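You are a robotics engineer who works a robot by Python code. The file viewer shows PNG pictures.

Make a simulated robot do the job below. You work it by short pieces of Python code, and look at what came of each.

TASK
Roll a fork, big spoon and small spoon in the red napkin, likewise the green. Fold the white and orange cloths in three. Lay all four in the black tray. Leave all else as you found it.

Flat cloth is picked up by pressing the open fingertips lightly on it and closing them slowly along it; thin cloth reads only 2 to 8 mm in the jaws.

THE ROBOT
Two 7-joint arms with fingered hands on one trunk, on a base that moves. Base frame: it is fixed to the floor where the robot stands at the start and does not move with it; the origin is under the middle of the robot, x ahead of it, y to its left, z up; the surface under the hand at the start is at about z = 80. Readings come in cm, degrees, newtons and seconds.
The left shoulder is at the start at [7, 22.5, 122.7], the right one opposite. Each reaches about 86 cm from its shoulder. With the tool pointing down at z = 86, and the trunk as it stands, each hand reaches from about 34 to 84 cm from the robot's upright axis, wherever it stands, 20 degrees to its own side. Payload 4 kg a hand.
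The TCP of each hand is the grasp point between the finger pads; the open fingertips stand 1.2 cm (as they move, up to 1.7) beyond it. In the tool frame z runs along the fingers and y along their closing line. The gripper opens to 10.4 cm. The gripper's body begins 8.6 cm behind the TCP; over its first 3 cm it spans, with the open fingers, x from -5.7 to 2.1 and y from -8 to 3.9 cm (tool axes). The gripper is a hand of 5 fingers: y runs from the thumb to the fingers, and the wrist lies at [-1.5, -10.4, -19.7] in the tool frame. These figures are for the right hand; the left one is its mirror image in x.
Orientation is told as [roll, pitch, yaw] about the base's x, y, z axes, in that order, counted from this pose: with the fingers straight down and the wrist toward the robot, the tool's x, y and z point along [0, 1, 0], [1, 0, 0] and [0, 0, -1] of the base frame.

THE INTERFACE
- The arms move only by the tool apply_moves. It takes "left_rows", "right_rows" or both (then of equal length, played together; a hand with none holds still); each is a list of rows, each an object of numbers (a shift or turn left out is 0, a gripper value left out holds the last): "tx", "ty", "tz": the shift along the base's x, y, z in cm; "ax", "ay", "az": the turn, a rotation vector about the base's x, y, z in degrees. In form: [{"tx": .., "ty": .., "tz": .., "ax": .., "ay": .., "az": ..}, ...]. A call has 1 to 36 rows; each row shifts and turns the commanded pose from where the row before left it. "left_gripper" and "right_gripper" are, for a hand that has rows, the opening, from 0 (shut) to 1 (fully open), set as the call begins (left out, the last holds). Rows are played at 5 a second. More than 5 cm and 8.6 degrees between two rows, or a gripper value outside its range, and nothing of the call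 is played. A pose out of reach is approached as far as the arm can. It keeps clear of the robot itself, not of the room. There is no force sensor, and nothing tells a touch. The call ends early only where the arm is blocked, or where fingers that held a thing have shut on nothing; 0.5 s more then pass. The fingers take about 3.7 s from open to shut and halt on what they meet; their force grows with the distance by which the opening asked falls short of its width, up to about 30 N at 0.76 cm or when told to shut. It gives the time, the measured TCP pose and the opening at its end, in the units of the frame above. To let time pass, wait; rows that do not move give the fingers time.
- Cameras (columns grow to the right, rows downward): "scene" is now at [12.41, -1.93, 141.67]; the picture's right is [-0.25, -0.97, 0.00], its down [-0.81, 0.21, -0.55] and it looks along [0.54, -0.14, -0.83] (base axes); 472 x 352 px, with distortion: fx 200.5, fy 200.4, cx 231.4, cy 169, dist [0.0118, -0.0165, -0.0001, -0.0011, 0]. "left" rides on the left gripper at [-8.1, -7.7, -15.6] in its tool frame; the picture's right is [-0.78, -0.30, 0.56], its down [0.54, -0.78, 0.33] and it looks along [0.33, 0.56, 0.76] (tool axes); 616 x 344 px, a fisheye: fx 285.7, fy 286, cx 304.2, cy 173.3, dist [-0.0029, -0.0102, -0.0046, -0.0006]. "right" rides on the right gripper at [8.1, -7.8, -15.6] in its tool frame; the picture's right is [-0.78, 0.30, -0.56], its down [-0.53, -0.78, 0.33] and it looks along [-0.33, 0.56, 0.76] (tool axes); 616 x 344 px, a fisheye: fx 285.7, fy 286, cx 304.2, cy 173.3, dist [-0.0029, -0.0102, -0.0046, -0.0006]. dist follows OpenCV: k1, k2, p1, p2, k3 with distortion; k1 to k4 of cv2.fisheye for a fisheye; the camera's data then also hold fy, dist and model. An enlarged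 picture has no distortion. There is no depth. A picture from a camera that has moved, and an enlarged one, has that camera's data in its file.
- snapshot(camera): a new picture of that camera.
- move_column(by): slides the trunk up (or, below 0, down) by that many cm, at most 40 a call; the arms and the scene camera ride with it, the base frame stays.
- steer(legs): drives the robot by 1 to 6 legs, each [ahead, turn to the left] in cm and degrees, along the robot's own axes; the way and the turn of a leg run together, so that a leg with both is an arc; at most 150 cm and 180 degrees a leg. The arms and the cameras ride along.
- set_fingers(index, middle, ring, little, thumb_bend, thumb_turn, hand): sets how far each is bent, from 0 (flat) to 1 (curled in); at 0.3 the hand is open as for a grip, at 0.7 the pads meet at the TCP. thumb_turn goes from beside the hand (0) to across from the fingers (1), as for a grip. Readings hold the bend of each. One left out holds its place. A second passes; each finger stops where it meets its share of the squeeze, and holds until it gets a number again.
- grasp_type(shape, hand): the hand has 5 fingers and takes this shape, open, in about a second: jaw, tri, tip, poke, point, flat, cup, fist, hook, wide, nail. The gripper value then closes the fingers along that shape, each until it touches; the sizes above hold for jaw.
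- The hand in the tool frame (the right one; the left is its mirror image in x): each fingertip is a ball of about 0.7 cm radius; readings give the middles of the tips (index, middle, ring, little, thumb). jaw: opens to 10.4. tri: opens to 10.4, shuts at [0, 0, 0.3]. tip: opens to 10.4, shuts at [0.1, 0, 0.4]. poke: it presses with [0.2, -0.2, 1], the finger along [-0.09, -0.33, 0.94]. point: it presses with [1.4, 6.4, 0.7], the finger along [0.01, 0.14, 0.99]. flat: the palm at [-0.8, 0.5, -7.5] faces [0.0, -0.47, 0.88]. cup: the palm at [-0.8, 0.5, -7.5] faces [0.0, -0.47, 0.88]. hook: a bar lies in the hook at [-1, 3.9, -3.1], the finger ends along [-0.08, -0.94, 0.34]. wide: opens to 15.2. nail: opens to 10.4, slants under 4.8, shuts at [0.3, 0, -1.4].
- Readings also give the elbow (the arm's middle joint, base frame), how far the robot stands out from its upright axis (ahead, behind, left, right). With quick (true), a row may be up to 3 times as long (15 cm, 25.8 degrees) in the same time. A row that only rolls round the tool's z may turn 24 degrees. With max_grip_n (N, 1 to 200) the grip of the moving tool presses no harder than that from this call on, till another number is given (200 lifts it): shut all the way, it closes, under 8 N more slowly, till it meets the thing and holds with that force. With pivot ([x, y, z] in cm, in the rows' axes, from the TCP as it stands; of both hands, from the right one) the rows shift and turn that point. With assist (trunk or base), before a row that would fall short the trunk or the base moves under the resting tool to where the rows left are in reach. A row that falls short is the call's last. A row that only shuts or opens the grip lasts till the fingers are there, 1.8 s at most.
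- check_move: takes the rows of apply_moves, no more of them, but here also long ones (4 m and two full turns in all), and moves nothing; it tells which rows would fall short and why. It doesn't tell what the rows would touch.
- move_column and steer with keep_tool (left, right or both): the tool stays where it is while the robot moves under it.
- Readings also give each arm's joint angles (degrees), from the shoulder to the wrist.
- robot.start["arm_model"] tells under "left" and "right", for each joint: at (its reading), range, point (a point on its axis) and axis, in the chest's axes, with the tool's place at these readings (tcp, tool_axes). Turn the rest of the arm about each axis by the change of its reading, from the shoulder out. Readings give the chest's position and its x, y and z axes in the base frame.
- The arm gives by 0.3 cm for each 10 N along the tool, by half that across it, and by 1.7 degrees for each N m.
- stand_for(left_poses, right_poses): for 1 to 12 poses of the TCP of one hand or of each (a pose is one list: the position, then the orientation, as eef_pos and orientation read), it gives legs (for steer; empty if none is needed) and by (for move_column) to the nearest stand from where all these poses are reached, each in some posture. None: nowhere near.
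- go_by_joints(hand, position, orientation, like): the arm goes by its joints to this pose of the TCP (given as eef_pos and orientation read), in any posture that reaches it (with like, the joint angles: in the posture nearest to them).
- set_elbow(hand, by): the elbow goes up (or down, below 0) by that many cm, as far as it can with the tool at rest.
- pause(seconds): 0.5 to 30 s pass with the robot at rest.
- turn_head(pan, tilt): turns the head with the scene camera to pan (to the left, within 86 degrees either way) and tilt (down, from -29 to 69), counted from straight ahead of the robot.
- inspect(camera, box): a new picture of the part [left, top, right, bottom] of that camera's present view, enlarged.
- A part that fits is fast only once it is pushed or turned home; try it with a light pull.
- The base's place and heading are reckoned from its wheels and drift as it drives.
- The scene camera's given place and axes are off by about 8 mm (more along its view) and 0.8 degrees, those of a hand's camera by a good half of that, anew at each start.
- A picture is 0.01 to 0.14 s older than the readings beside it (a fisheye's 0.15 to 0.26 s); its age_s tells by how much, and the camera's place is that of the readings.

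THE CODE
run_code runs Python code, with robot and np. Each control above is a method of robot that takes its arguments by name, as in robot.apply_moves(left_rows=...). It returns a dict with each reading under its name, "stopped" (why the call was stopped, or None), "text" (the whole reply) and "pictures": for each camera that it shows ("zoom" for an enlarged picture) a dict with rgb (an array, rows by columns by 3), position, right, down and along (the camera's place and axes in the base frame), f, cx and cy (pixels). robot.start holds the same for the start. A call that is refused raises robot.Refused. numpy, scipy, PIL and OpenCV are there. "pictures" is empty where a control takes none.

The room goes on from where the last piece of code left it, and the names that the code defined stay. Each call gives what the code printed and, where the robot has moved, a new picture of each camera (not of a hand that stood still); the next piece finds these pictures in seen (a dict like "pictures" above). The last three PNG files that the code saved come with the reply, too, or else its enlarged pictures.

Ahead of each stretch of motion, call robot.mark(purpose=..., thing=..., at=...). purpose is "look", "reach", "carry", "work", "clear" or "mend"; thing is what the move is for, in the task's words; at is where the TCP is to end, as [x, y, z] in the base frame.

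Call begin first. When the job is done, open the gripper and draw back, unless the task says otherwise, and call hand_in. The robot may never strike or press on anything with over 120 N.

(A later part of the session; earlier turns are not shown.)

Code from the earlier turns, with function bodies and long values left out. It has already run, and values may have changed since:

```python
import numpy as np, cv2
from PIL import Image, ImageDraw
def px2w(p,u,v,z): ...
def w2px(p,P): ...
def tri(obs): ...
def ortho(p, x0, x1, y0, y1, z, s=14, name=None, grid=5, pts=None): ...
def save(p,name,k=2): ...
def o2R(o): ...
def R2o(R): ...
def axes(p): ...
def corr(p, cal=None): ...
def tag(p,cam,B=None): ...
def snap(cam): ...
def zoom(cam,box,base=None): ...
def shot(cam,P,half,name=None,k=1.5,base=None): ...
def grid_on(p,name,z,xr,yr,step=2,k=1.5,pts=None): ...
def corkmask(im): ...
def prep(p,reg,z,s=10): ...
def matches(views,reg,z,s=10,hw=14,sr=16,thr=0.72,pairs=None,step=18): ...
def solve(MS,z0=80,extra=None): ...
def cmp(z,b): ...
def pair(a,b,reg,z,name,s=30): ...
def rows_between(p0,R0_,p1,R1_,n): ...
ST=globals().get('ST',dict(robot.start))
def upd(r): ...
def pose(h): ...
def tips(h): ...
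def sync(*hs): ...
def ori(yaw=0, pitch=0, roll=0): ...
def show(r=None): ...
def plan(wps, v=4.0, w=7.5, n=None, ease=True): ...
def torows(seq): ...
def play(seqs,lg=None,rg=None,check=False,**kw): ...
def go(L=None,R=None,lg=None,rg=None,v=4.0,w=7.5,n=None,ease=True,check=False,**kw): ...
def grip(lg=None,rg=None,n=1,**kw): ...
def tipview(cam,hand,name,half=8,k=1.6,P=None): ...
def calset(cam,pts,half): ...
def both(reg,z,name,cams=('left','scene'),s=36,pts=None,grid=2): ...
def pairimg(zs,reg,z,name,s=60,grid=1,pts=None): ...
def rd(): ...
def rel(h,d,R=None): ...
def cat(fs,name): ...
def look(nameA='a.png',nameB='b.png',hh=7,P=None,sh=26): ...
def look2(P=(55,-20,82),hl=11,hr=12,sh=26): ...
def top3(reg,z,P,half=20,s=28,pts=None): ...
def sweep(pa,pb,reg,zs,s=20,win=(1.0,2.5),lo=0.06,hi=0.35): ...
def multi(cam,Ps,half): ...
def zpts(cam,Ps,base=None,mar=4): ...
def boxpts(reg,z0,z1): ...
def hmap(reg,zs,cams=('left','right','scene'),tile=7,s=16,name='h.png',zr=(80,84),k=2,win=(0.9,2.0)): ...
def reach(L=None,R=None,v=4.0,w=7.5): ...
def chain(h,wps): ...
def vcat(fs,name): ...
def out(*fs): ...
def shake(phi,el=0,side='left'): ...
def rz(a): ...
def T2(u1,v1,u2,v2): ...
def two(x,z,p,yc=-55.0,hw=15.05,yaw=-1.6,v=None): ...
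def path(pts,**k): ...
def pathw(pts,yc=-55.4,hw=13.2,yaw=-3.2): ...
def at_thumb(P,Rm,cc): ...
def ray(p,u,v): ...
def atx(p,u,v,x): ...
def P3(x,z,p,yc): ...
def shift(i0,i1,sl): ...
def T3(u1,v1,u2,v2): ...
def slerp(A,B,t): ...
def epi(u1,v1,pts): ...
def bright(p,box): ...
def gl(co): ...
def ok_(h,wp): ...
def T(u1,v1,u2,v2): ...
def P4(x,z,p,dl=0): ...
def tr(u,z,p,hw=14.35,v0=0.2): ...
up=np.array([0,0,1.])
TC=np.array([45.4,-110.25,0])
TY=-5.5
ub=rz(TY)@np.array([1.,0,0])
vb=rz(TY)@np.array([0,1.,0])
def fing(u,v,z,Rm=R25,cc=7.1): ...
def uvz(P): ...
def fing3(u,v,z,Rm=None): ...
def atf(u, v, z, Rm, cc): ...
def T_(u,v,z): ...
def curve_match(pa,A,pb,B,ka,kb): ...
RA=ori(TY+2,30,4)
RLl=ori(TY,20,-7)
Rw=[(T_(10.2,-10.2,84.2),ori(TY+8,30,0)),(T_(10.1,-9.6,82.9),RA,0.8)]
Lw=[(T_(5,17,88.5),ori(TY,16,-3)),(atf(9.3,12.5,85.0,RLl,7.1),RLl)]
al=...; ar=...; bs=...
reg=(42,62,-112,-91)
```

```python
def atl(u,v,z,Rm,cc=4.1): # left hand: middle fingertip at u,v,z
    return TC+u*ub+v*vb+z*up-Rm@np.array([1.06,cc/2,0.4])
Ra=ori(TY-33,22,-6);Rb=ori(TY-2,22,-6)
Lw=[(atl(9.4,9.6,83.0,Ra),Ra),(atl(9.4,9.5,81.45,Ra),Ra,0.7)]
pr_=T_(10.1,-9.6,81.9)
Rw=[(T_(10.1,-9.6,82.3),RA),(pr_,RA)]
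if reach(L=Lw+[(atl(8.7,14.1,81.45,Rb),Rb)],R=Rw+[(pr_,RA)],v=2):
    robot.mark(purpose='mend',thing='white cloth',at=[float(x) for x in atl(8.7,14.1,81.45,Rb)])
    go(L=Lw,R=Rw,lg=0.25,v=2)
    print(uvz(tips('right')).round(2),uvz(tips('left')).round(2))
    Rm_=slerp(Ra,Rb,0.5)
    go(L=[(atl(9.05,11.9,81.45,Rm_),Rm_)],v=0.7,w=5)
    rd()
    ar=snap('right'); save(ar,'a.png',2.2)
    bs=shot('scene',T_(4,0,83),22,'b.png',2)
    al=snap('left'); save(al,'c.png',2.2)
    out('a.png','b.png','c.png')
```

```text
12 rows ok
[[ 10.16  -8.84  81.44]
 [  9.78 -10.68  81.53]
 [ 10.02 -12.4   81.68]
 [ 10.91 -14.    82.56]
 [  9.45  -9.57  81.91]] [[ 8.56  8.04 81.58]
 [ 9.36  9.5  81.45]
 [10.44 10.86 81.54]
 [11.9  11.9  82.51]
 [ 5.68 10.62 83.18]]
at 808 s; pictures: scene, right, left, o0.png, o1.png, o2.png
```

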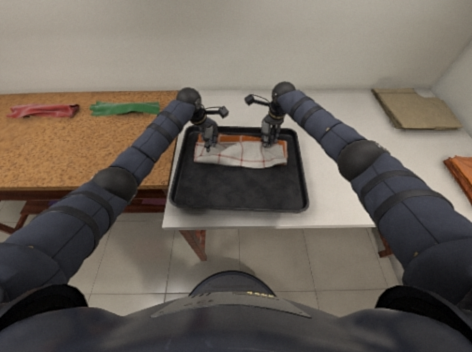

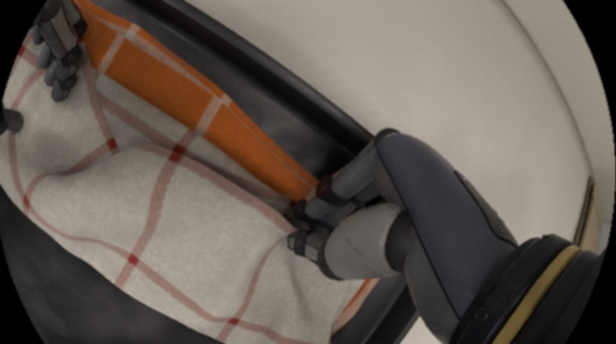

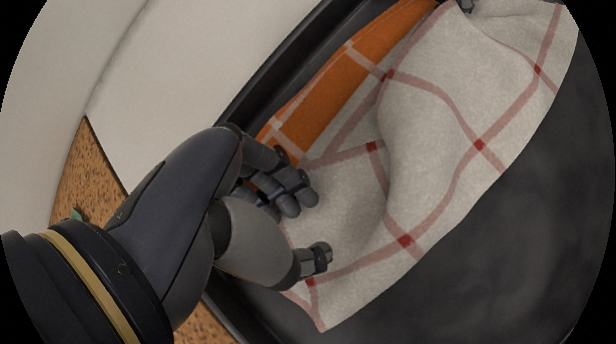

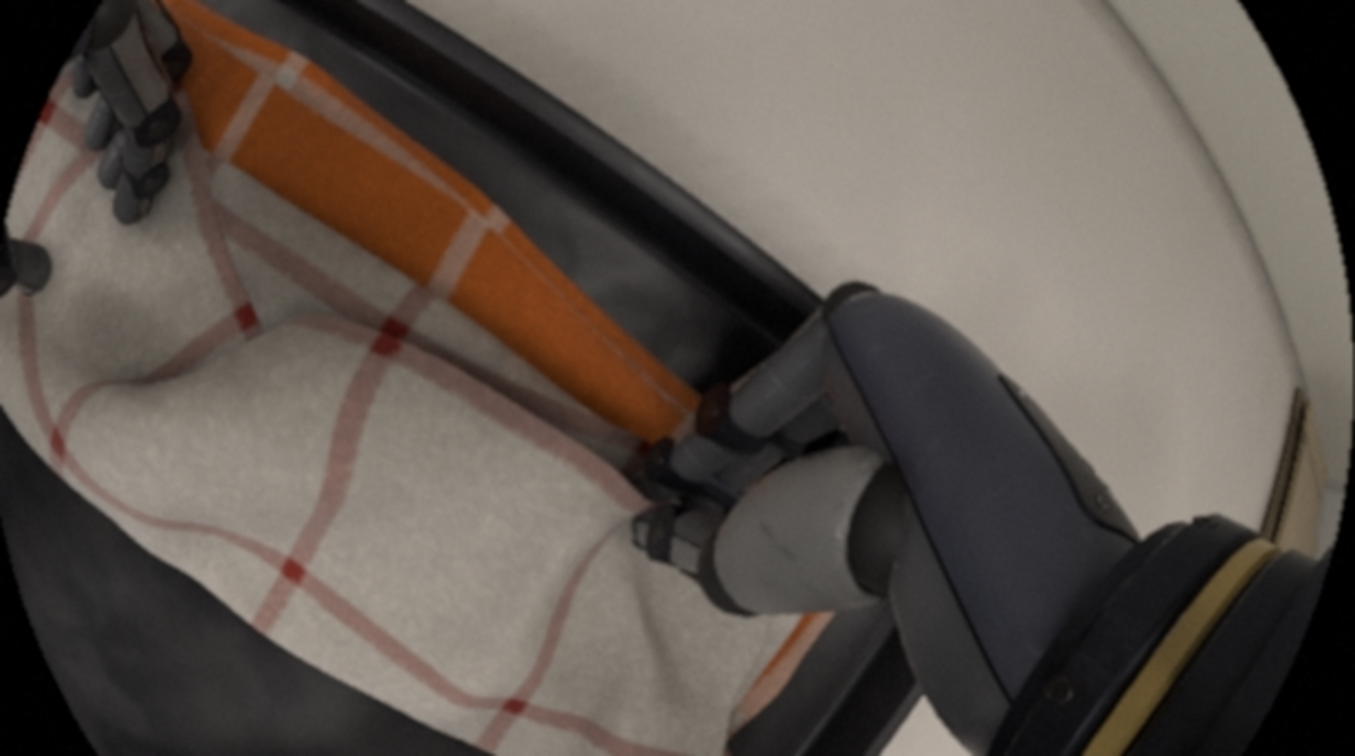

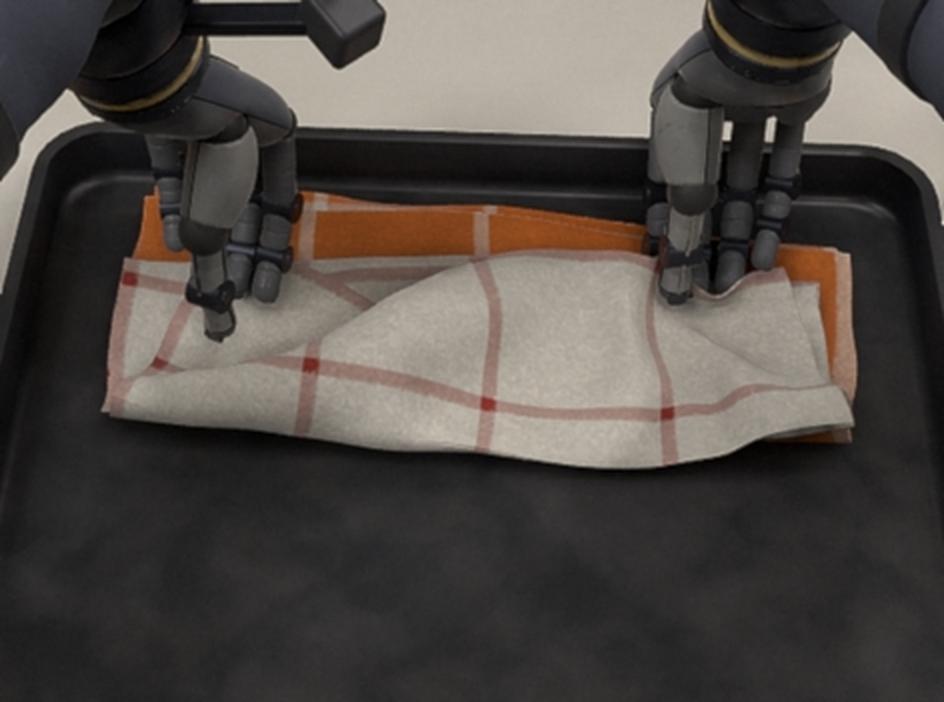

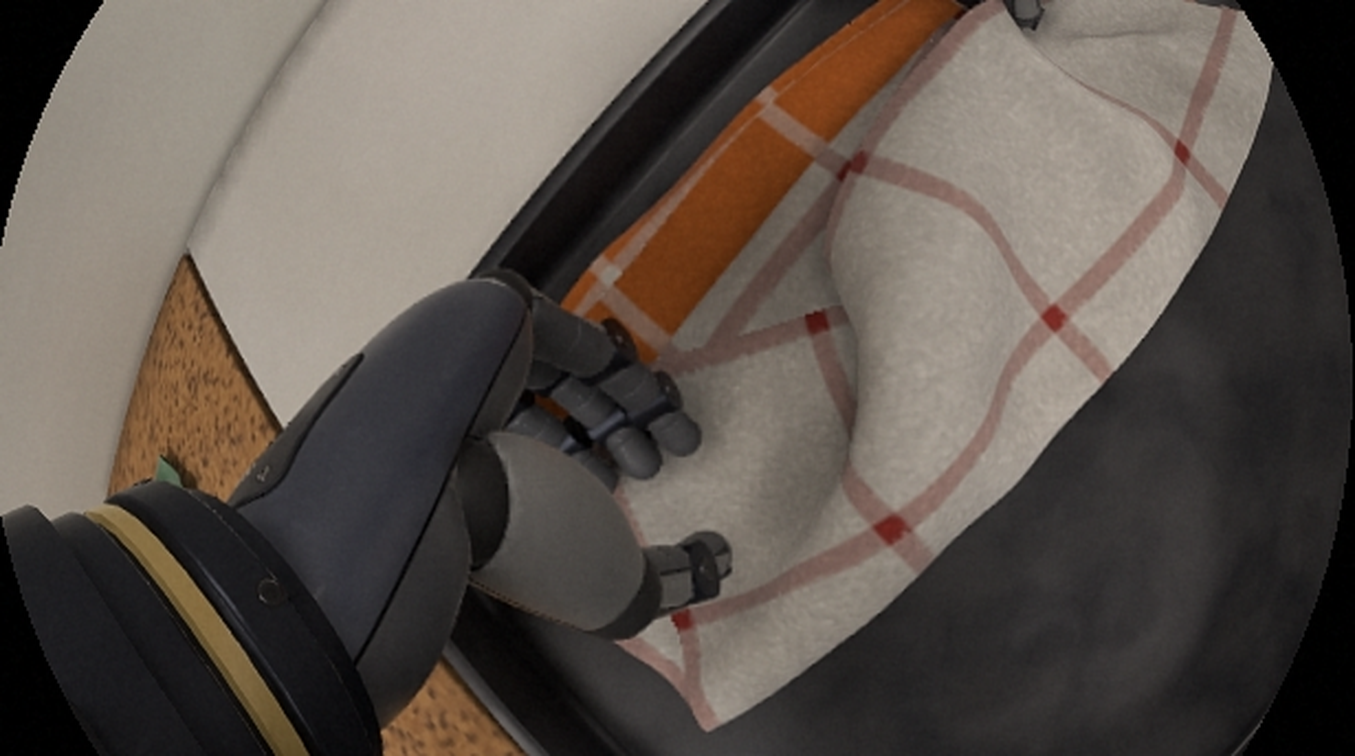

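```python
for nm,(r_,s_,l_) in {'e1':((246,318),None,(818,322)),'e2':((386,343),None,(857,162)),'s0':(None,(159,362),(682,620)),'s1':((57,442),(310,365),(890,528)),'s2':((293,570),(488,403),(1053,318))}.items():
    obs=([(ar,r_[0]/2.2,r_[1]/2.2)] if r_ else [])+[(al,l_[0]/2.2,l_[1]/2.2)]+([(bs,s_[0]/2,s_[1]/2)] if s_ else [])
    r=tri(obs);print(nm,r[1], uvz(r[0]).round(2))
print('far0',uvz(px2w(bs,130/2,279/2,81.5)).round(2))
print(uvz(tips('left')).round(2),uvz(tips('right')).round(2))
a2=shot('left',T_(9,10,81.3),6,'a.png',1.6)
b2=shot('right',T_(9,10,81.3),7,'b.png',1.6)
out('a.png','b.png')
```

```text
e1 [0.02 0.02] [ 7.85  4.56 80.95]
e2 [0.01 0.01] [ 9.880e+00 -1.000e-02  8.289e+01]
s0 [0.05 0.05] [ 4.2  15.04 81.21]
s1 [0.04 0.03 0.05] [ 1.95  7.47 84.32]
s2 [0.01 0.03 0.02] [ 2.11 -0.67 81.61]
far0 [ 9.03 17.03 81.5 ]
[[ 8.56 10.3  81.58]
 [ 8.95 11.91 81.45]
 [ 9.65 13.51 81.54]
 [10.77 14.89 82.52]
 [ 5.1  12.04 83.16]] [[ 10.15  -8.83  81.44]
 [  9.77 -10.67  81.53]
 [ 10.01 -12.39  81.68]
 [ 10.9  -13.99  82.56]
 [  9.44  -9.56  81.91]]
at 808 s; pictures: b.png, o0.png, o1.png
```

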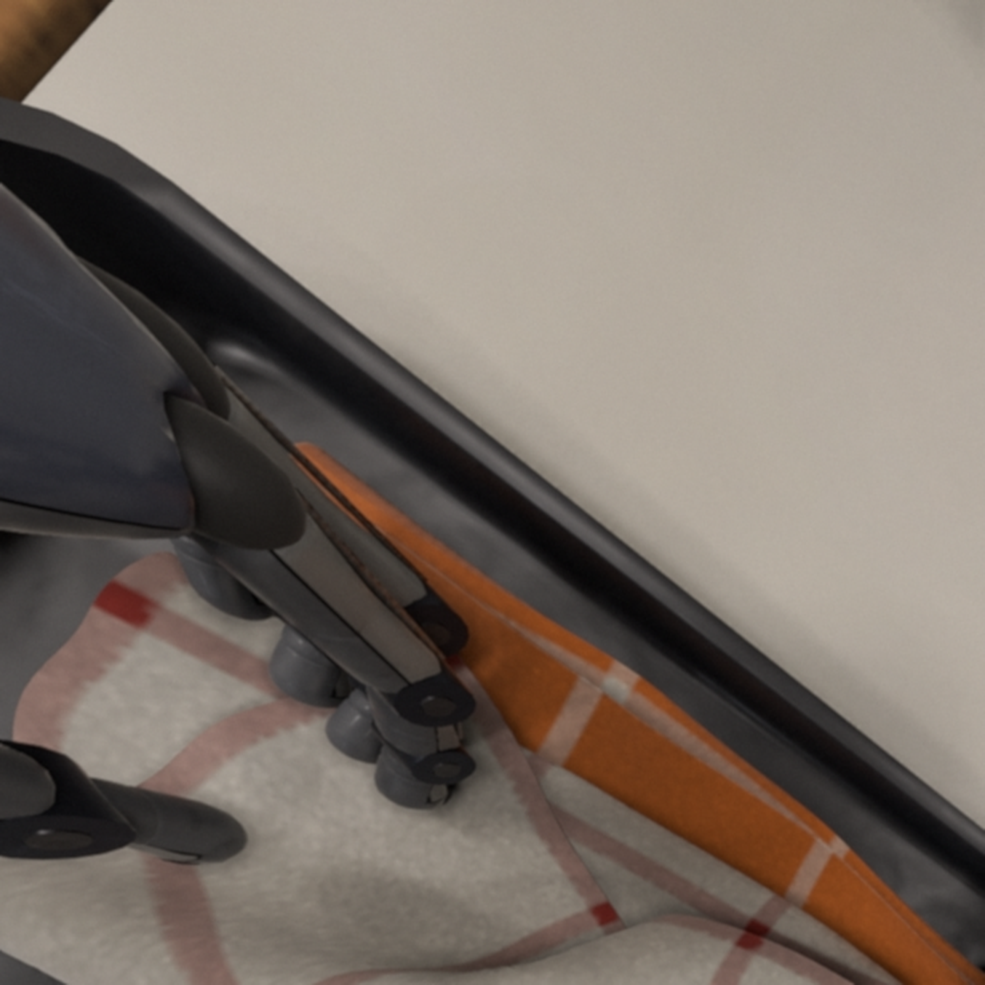

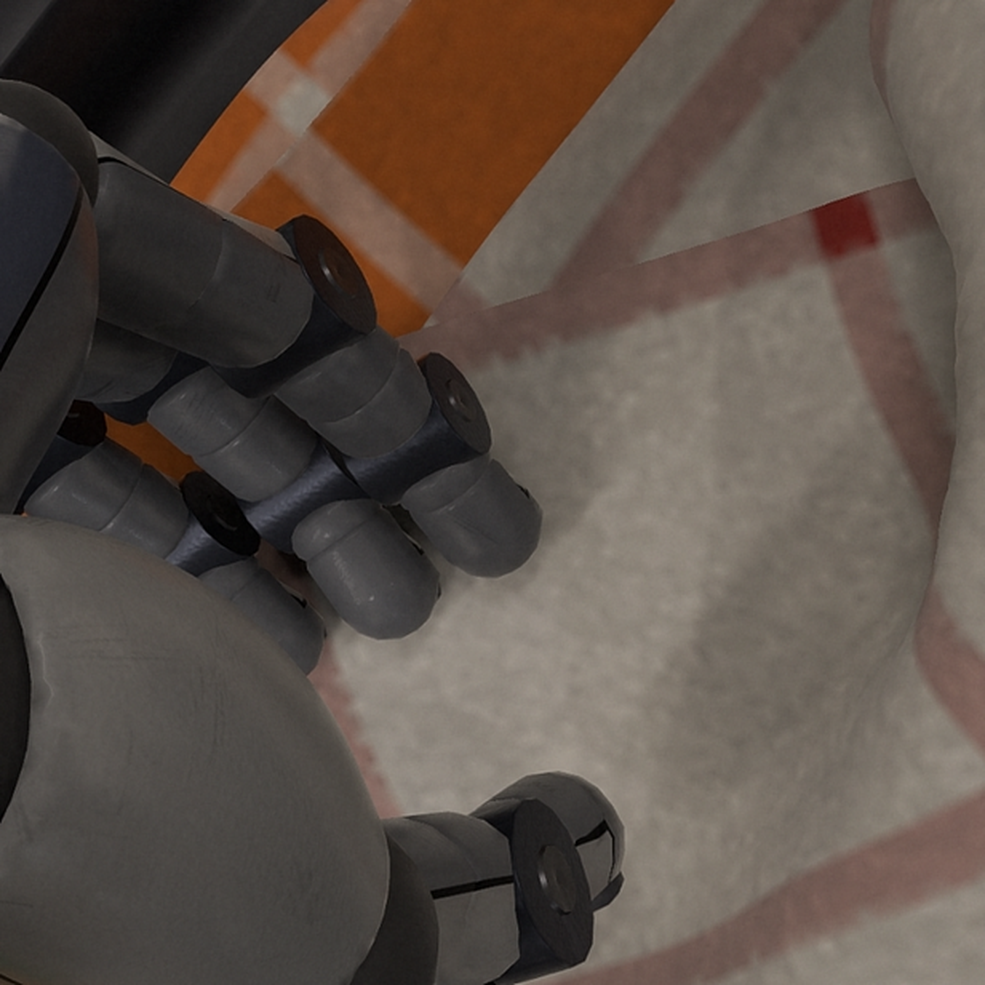

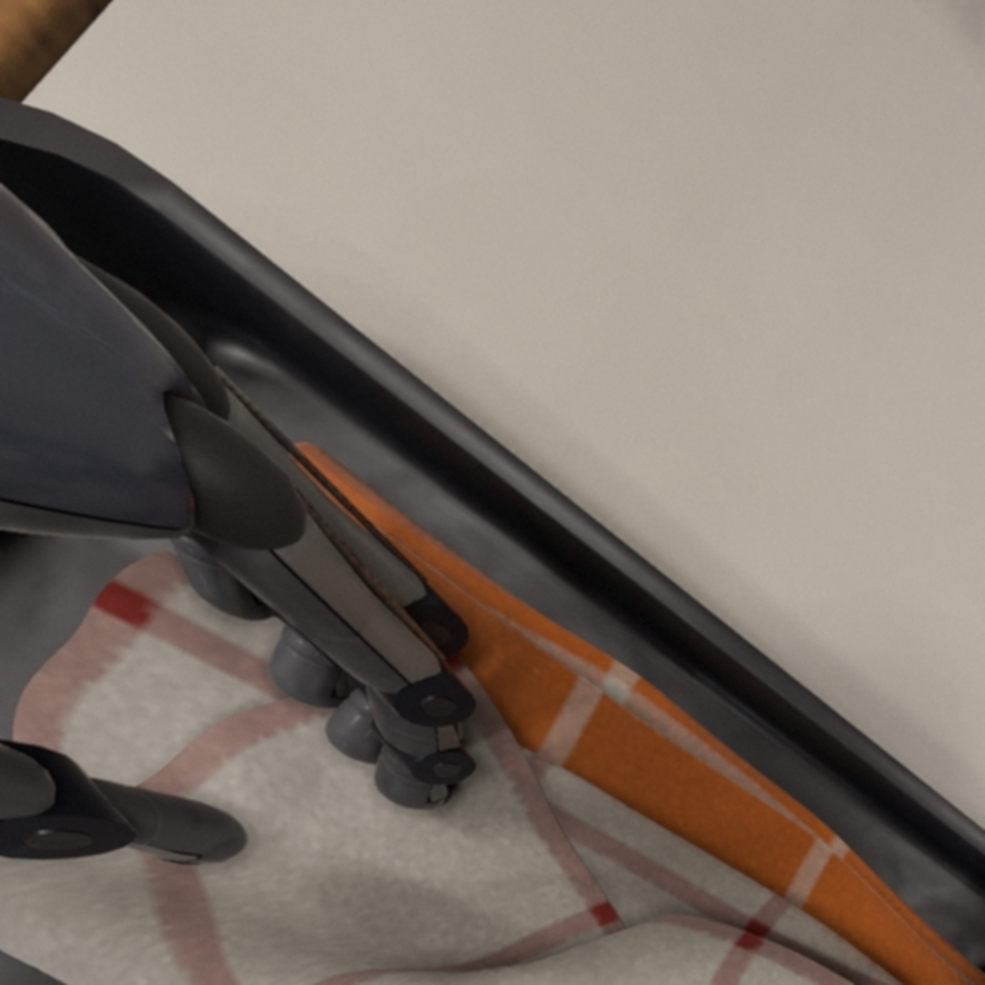

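```python
Rc=ori(TY-17,22,1);Rd=ori(TY-10,22,1)
go(L=[(atl(9.0,11.8,81.2,Rc),Rc)],R=[(T_(10.1,-9.6,81.55),RA)],n=3)
print(uvz(tips('left')).round(2),uvz(tips('right')).round(2))
go(L=[(atl(8.8,13.6,81.2,Rd),Rd)],v=0.5,w=5)
rd()
ar=snap('right'); save(ar,'a.png',2.2)
bs=shot('scene',T_(4,0,83),22,'b.png',2)
al=snap('left'); save(al,'c.png',2.2)
print(uvz(tips('left')).round(2),uvz(tips('right')).round(2))
out('a.png','b.png','c.png')
```

```text
[[ 8.4  10.16 81.36]
 [ 8.92 11.78 81.39]
 [ 9.66 13.34 81.67]
 [10.79 14.57 82.83]
 [ 5.01 11.88 82.96]] [[ 10.18  -8.8   81.36]
 [  9.8  -10.64  81.45]
 [ 10.04 -12.35  81.59]
 [ 10.93 -13.96  82.48]
 [  9.47  -9.53  81.83]]
[[ 8.47 11.86 81.38]
 [ 8.72 13.54 81.37]
 [ 9.27 15.17 81.65]
 [10.24 16.53 82.81]
 [ 4.83 13.15 82.96]] [[ 10.17  -8.78  81.36]
 [  9.79 -10.62  81.45]
 [ 10.03 -12.33  81.59]
 [ 10.91 -13.94  82.48]
 [  9.46  -9.51  81.83]]
at 811 s; pictures: scene, left, o0.png, o1.png, o2.png
```

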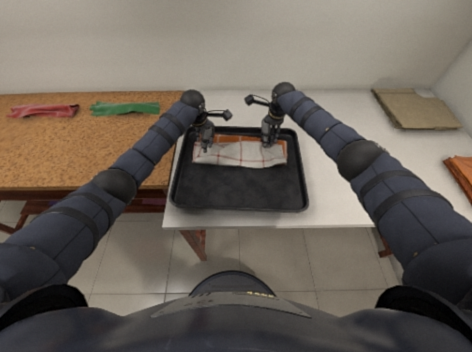

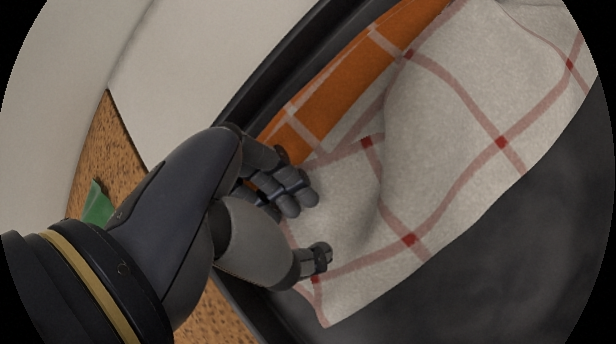

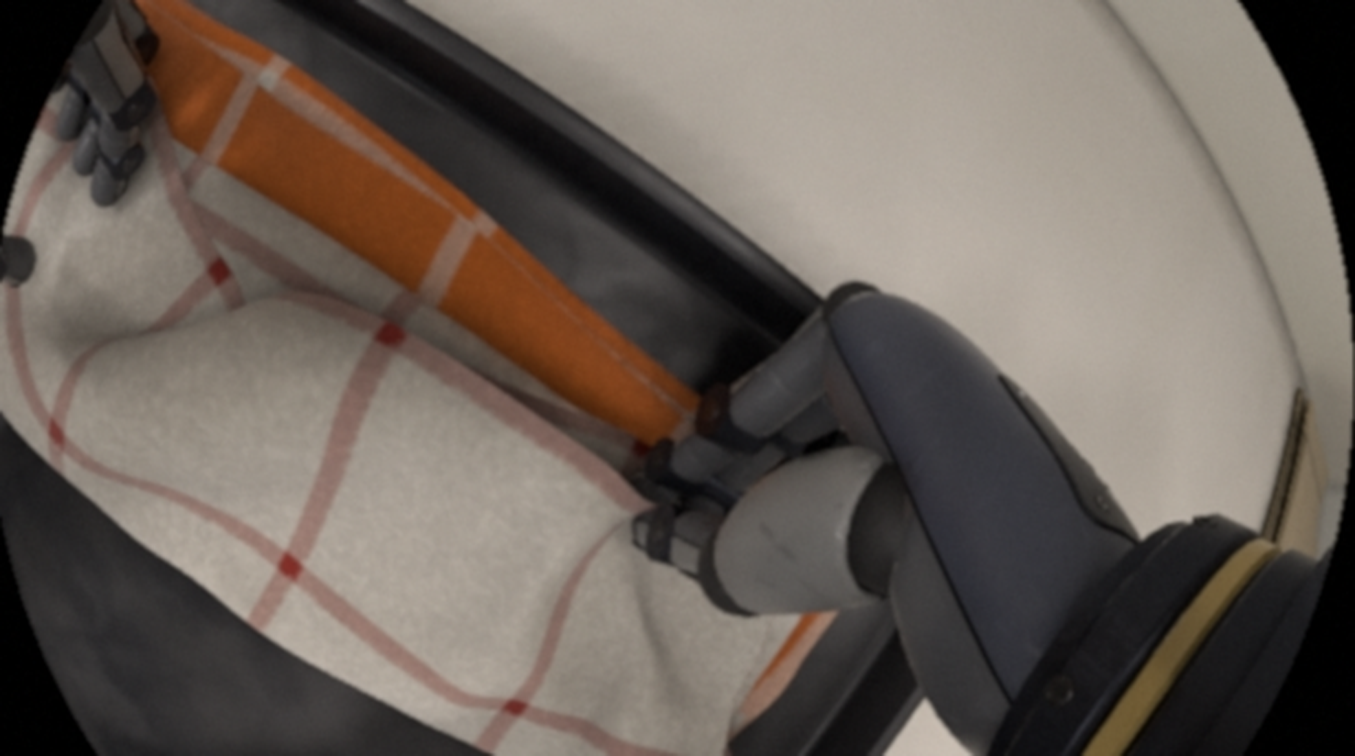

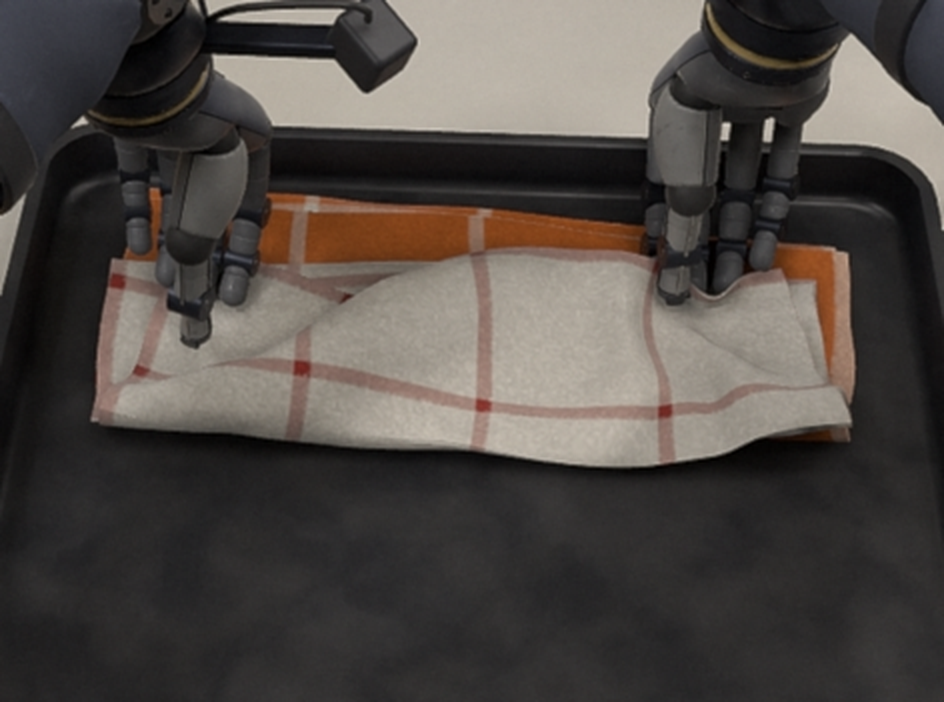

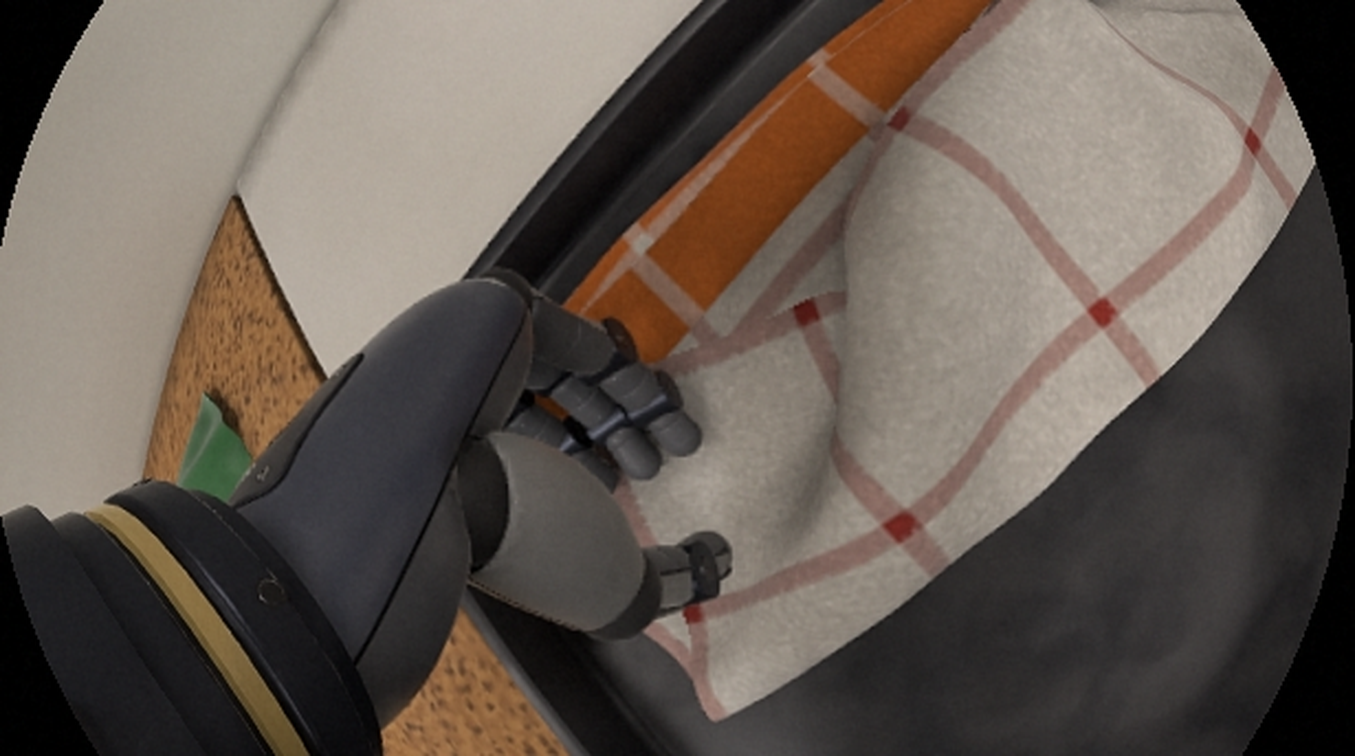

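```python
Re=ori(TY+6,22,1)
go(L=[(atl(8.3,16.4,81.22,Re),Re)],v=0.5,w=4)
rd()
ar=snap('right'); save(ar,'a.png',2.2)
bs=shot('scene',T_(4,0,83),22,'b.png',2)
al=snap('left'); save(al,'c.png',2.2)
print(uvz(tips('left')).round(2),uvz(tips('right')).round(2))
out('a.png','b.png','c.png')
```

```text
[[ 8.43 14.47 81.43]
 [ 8.22 16.16 81.42]
 [ 8.31 17.88 81.7 ]
 [ 8.88 19.46 82.85]
 [ 4.59 14.74 83.01]] [[ 10.17  -8.77  81.37]
 [  9.79 -10.61  81.46]
 [ 10.02 -12.32  81.6 ]
 [ 10.91 -13.93  82.49]
 [  9.46  -9.5   81.84]]
at 813 s; pictures: scene, left, o0.png, o1.png, o2.png
```

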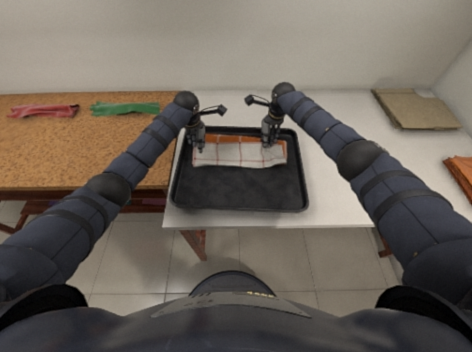

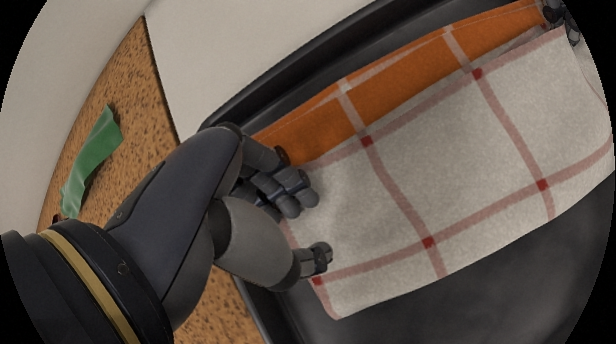

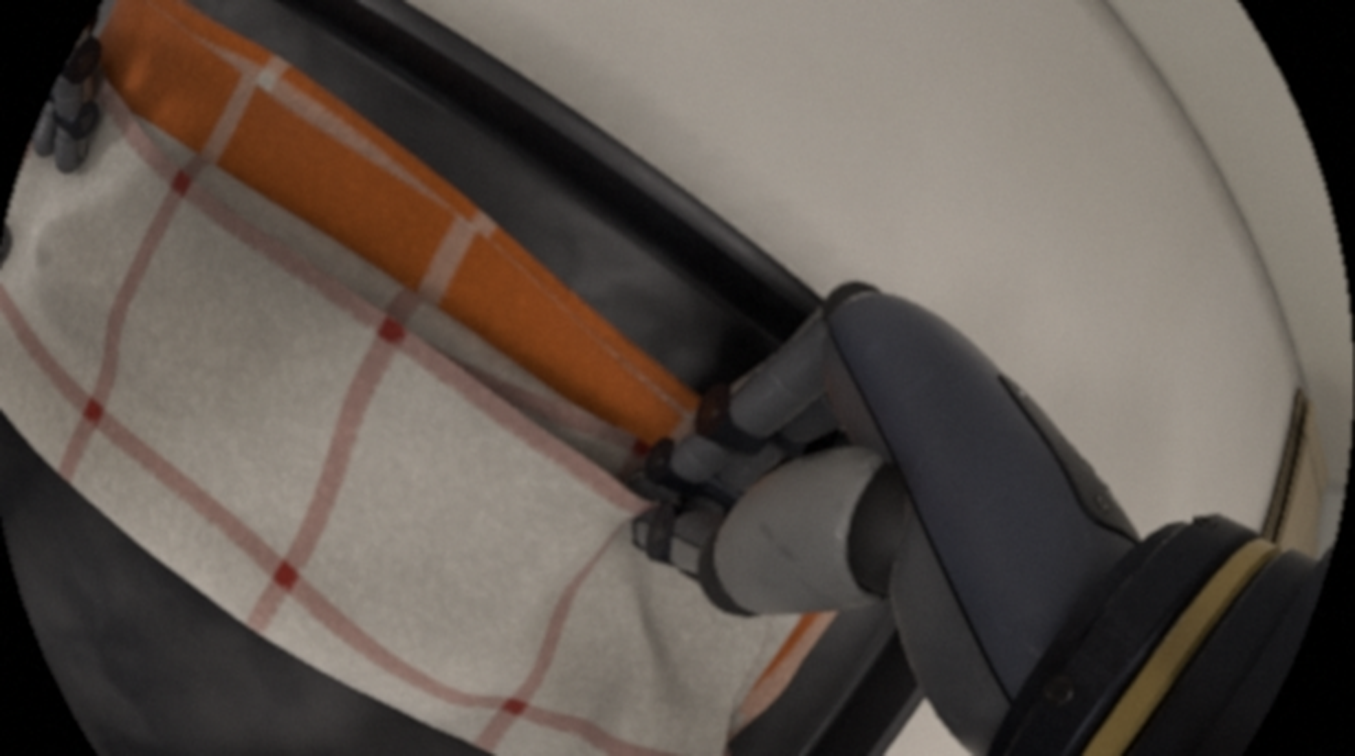

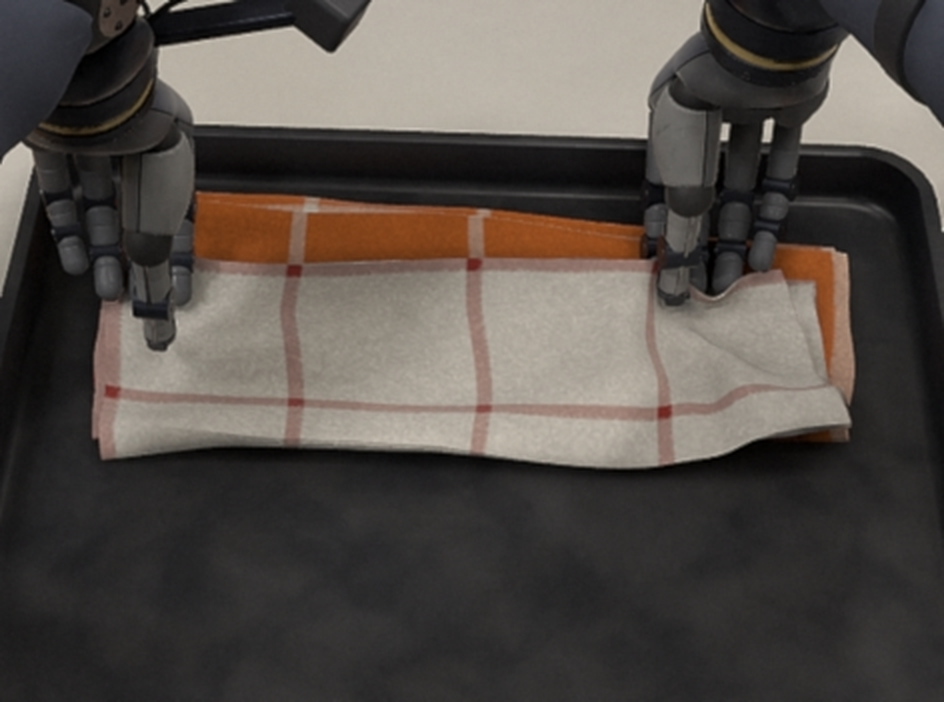

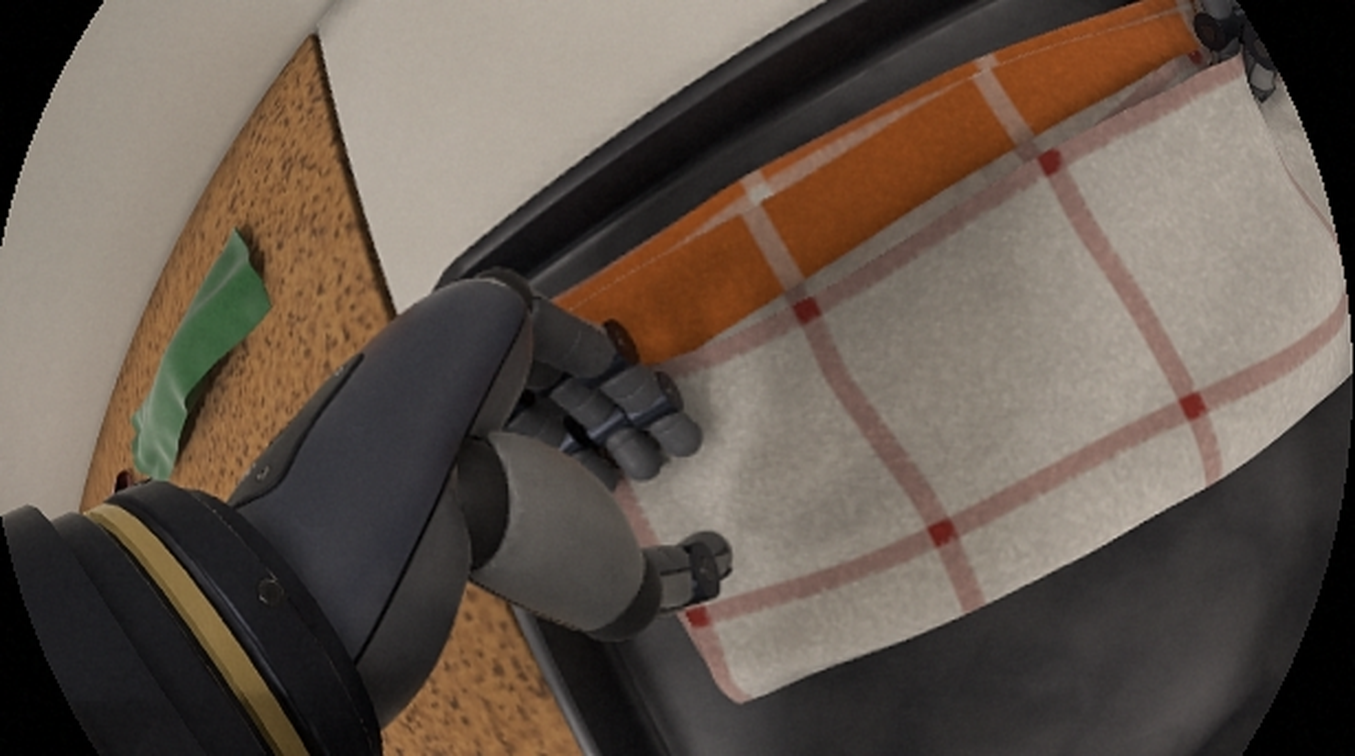

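```python
pr0=T_(10.1,-9.6,82.7)
go(R=[(pr0,RA)],n=2)
go(R=[(pr0+ub*1.0-up*0.1,RA)],rg=0.25,n=4,ease=False)
RB=ori(TY,22,0)
def atr(u,v,z,Rm,cc=4.1): return TC+u*ub+v*vb+z*up-Rm@np.array([-1.06,cc/2,0.4])
W=[(pr0+ub*2.0+up*0.8,RA,0.8),(pr0+ub*2.0+up*3.6,RA),(atr(8.0,-13.0,85.6,RB),RB)]
robot.mark(purpose='mend',thing='white cloth',at=[float(x) for x in W[-1][0]])
go(R=W,v=2)
rd()
ar=shot('right',T_(5,-11,81.5),9,'a.png',1.6)
bs=shot('scene',T_(5,-6,81.5),15,'b.png',2)
reg=(36,64,-132,-90)
z=zpts('scene',boxpts(reg,80,83)); ortho(z,*reg,81.4,s=24,name='c.png',grid=2)
out('a.png','b.png','c.png')
```

```text
at 818 s; pictures: scene, right, o0.png, o1.png, o2.png
```

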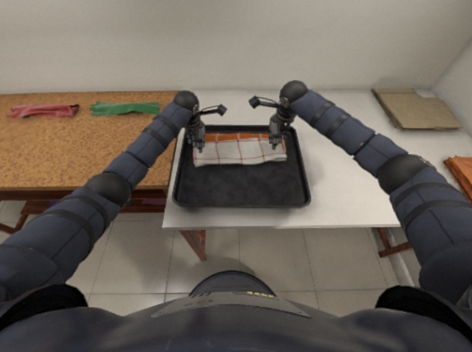

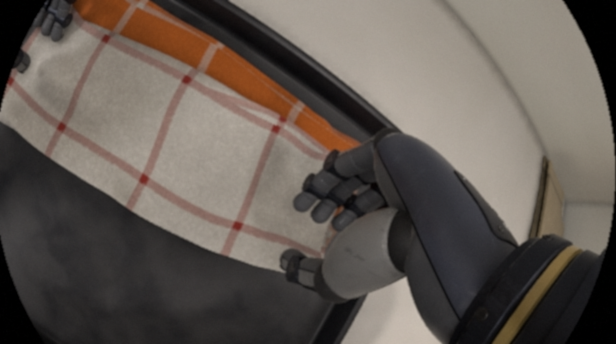

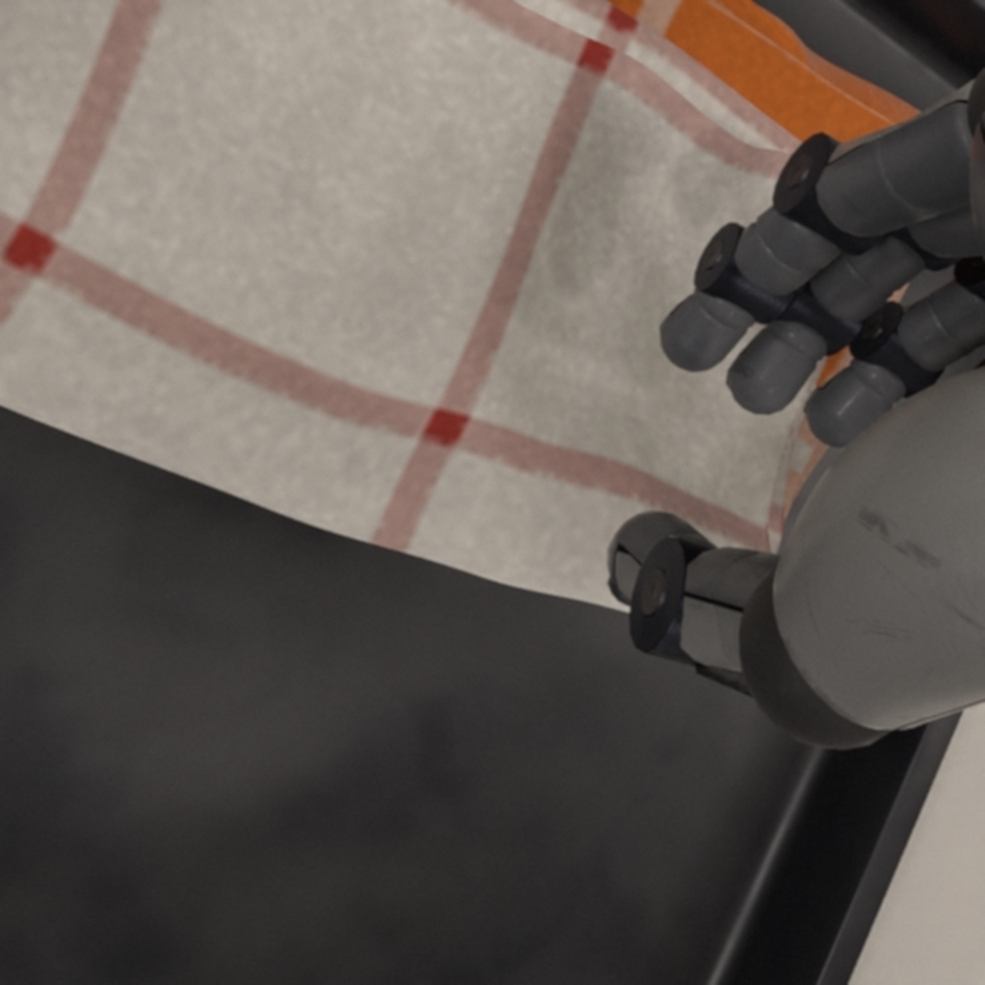

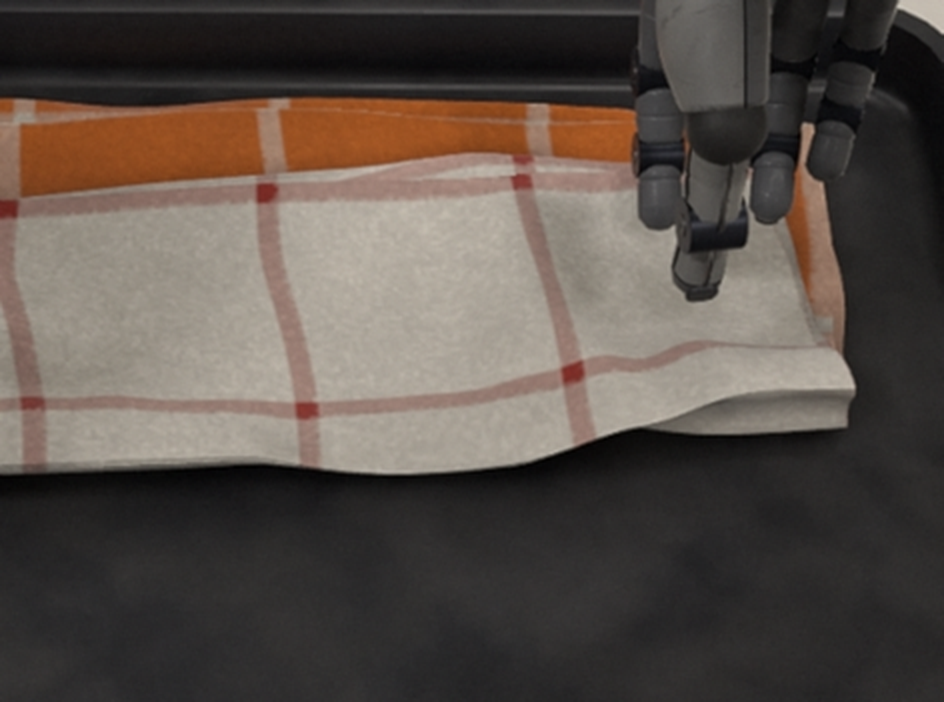

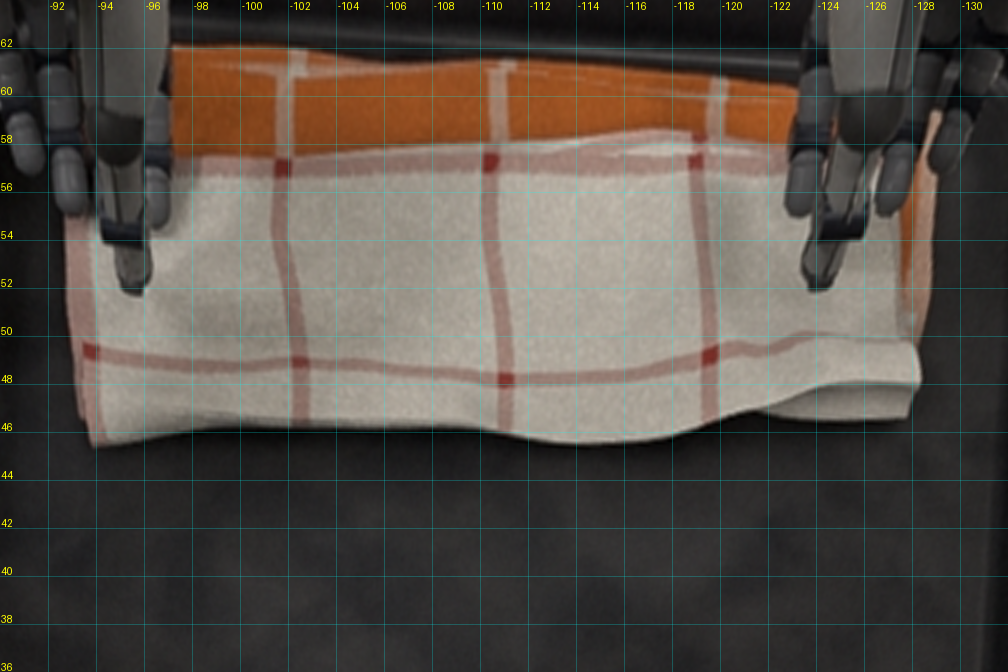

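```python
reg=(22,70,-138,-82)
z=zpts('scene',boxpts(reg,80,84))
def rect(C,yaw,hu,hv,z):
    return [np.r_[C[:2],z]+rz(yaw)@np.array([a*hu,b*hv,0]) for a,b in[(1,1),(1,-1),(-1,-1),(-1,1)]]
im=ortho(z,*reg,83.2,s=18,grid=5)
I=Image.fromarray(np.asarray(im).astype(np.uint8));d=ImageDraw.Draw(I)
P=[((reg[3]-p[1])*18,(reg[1]-p[0])*18) for p in rect(TC,TY,18,22.5,83.2)]
d.line(P+P[:1],fill=(255,0,0),width=1);I.save('a.png')
ortho(z,*reg,83.2,s=18,name='b.png',grid=2)
print(uvz(tips('left')).round(2));show()
out('a.png','b.png')
```

```text
[[ 8.54 14.7  81.46]
 [ 8.35 16.39 81.48]
 [ 8.39 18.04 81.72]
 [ 8.96 19.62 82.88]
 [ 4.67 14.89 83.03]]
left [53.58, -95.89, 82.55] [0.9, 21.9, 0.2] w 2.55 err [ 0.09 -0.09  0.21] elbow [24.9, -78.6, 102.0] q [48.3, 11.7, -41.9, 64.5, 28.2, -85.9, 33.1]
right [50.43, -122.66, 86.73] [0.0, 21.8, -5.5] w 2.75 err [-0.05  0.07 -0.01] elbow [22.5, -141.7, 107.4] q [58.4, 25.8, -61.4, 75.6, 48.8, -83.7, 43.7]
t 817.5 base [-9.15, -104.51, -3.3] chest z 122.53
at 818 s; pictures: b.png, o0.png, o1.png
```

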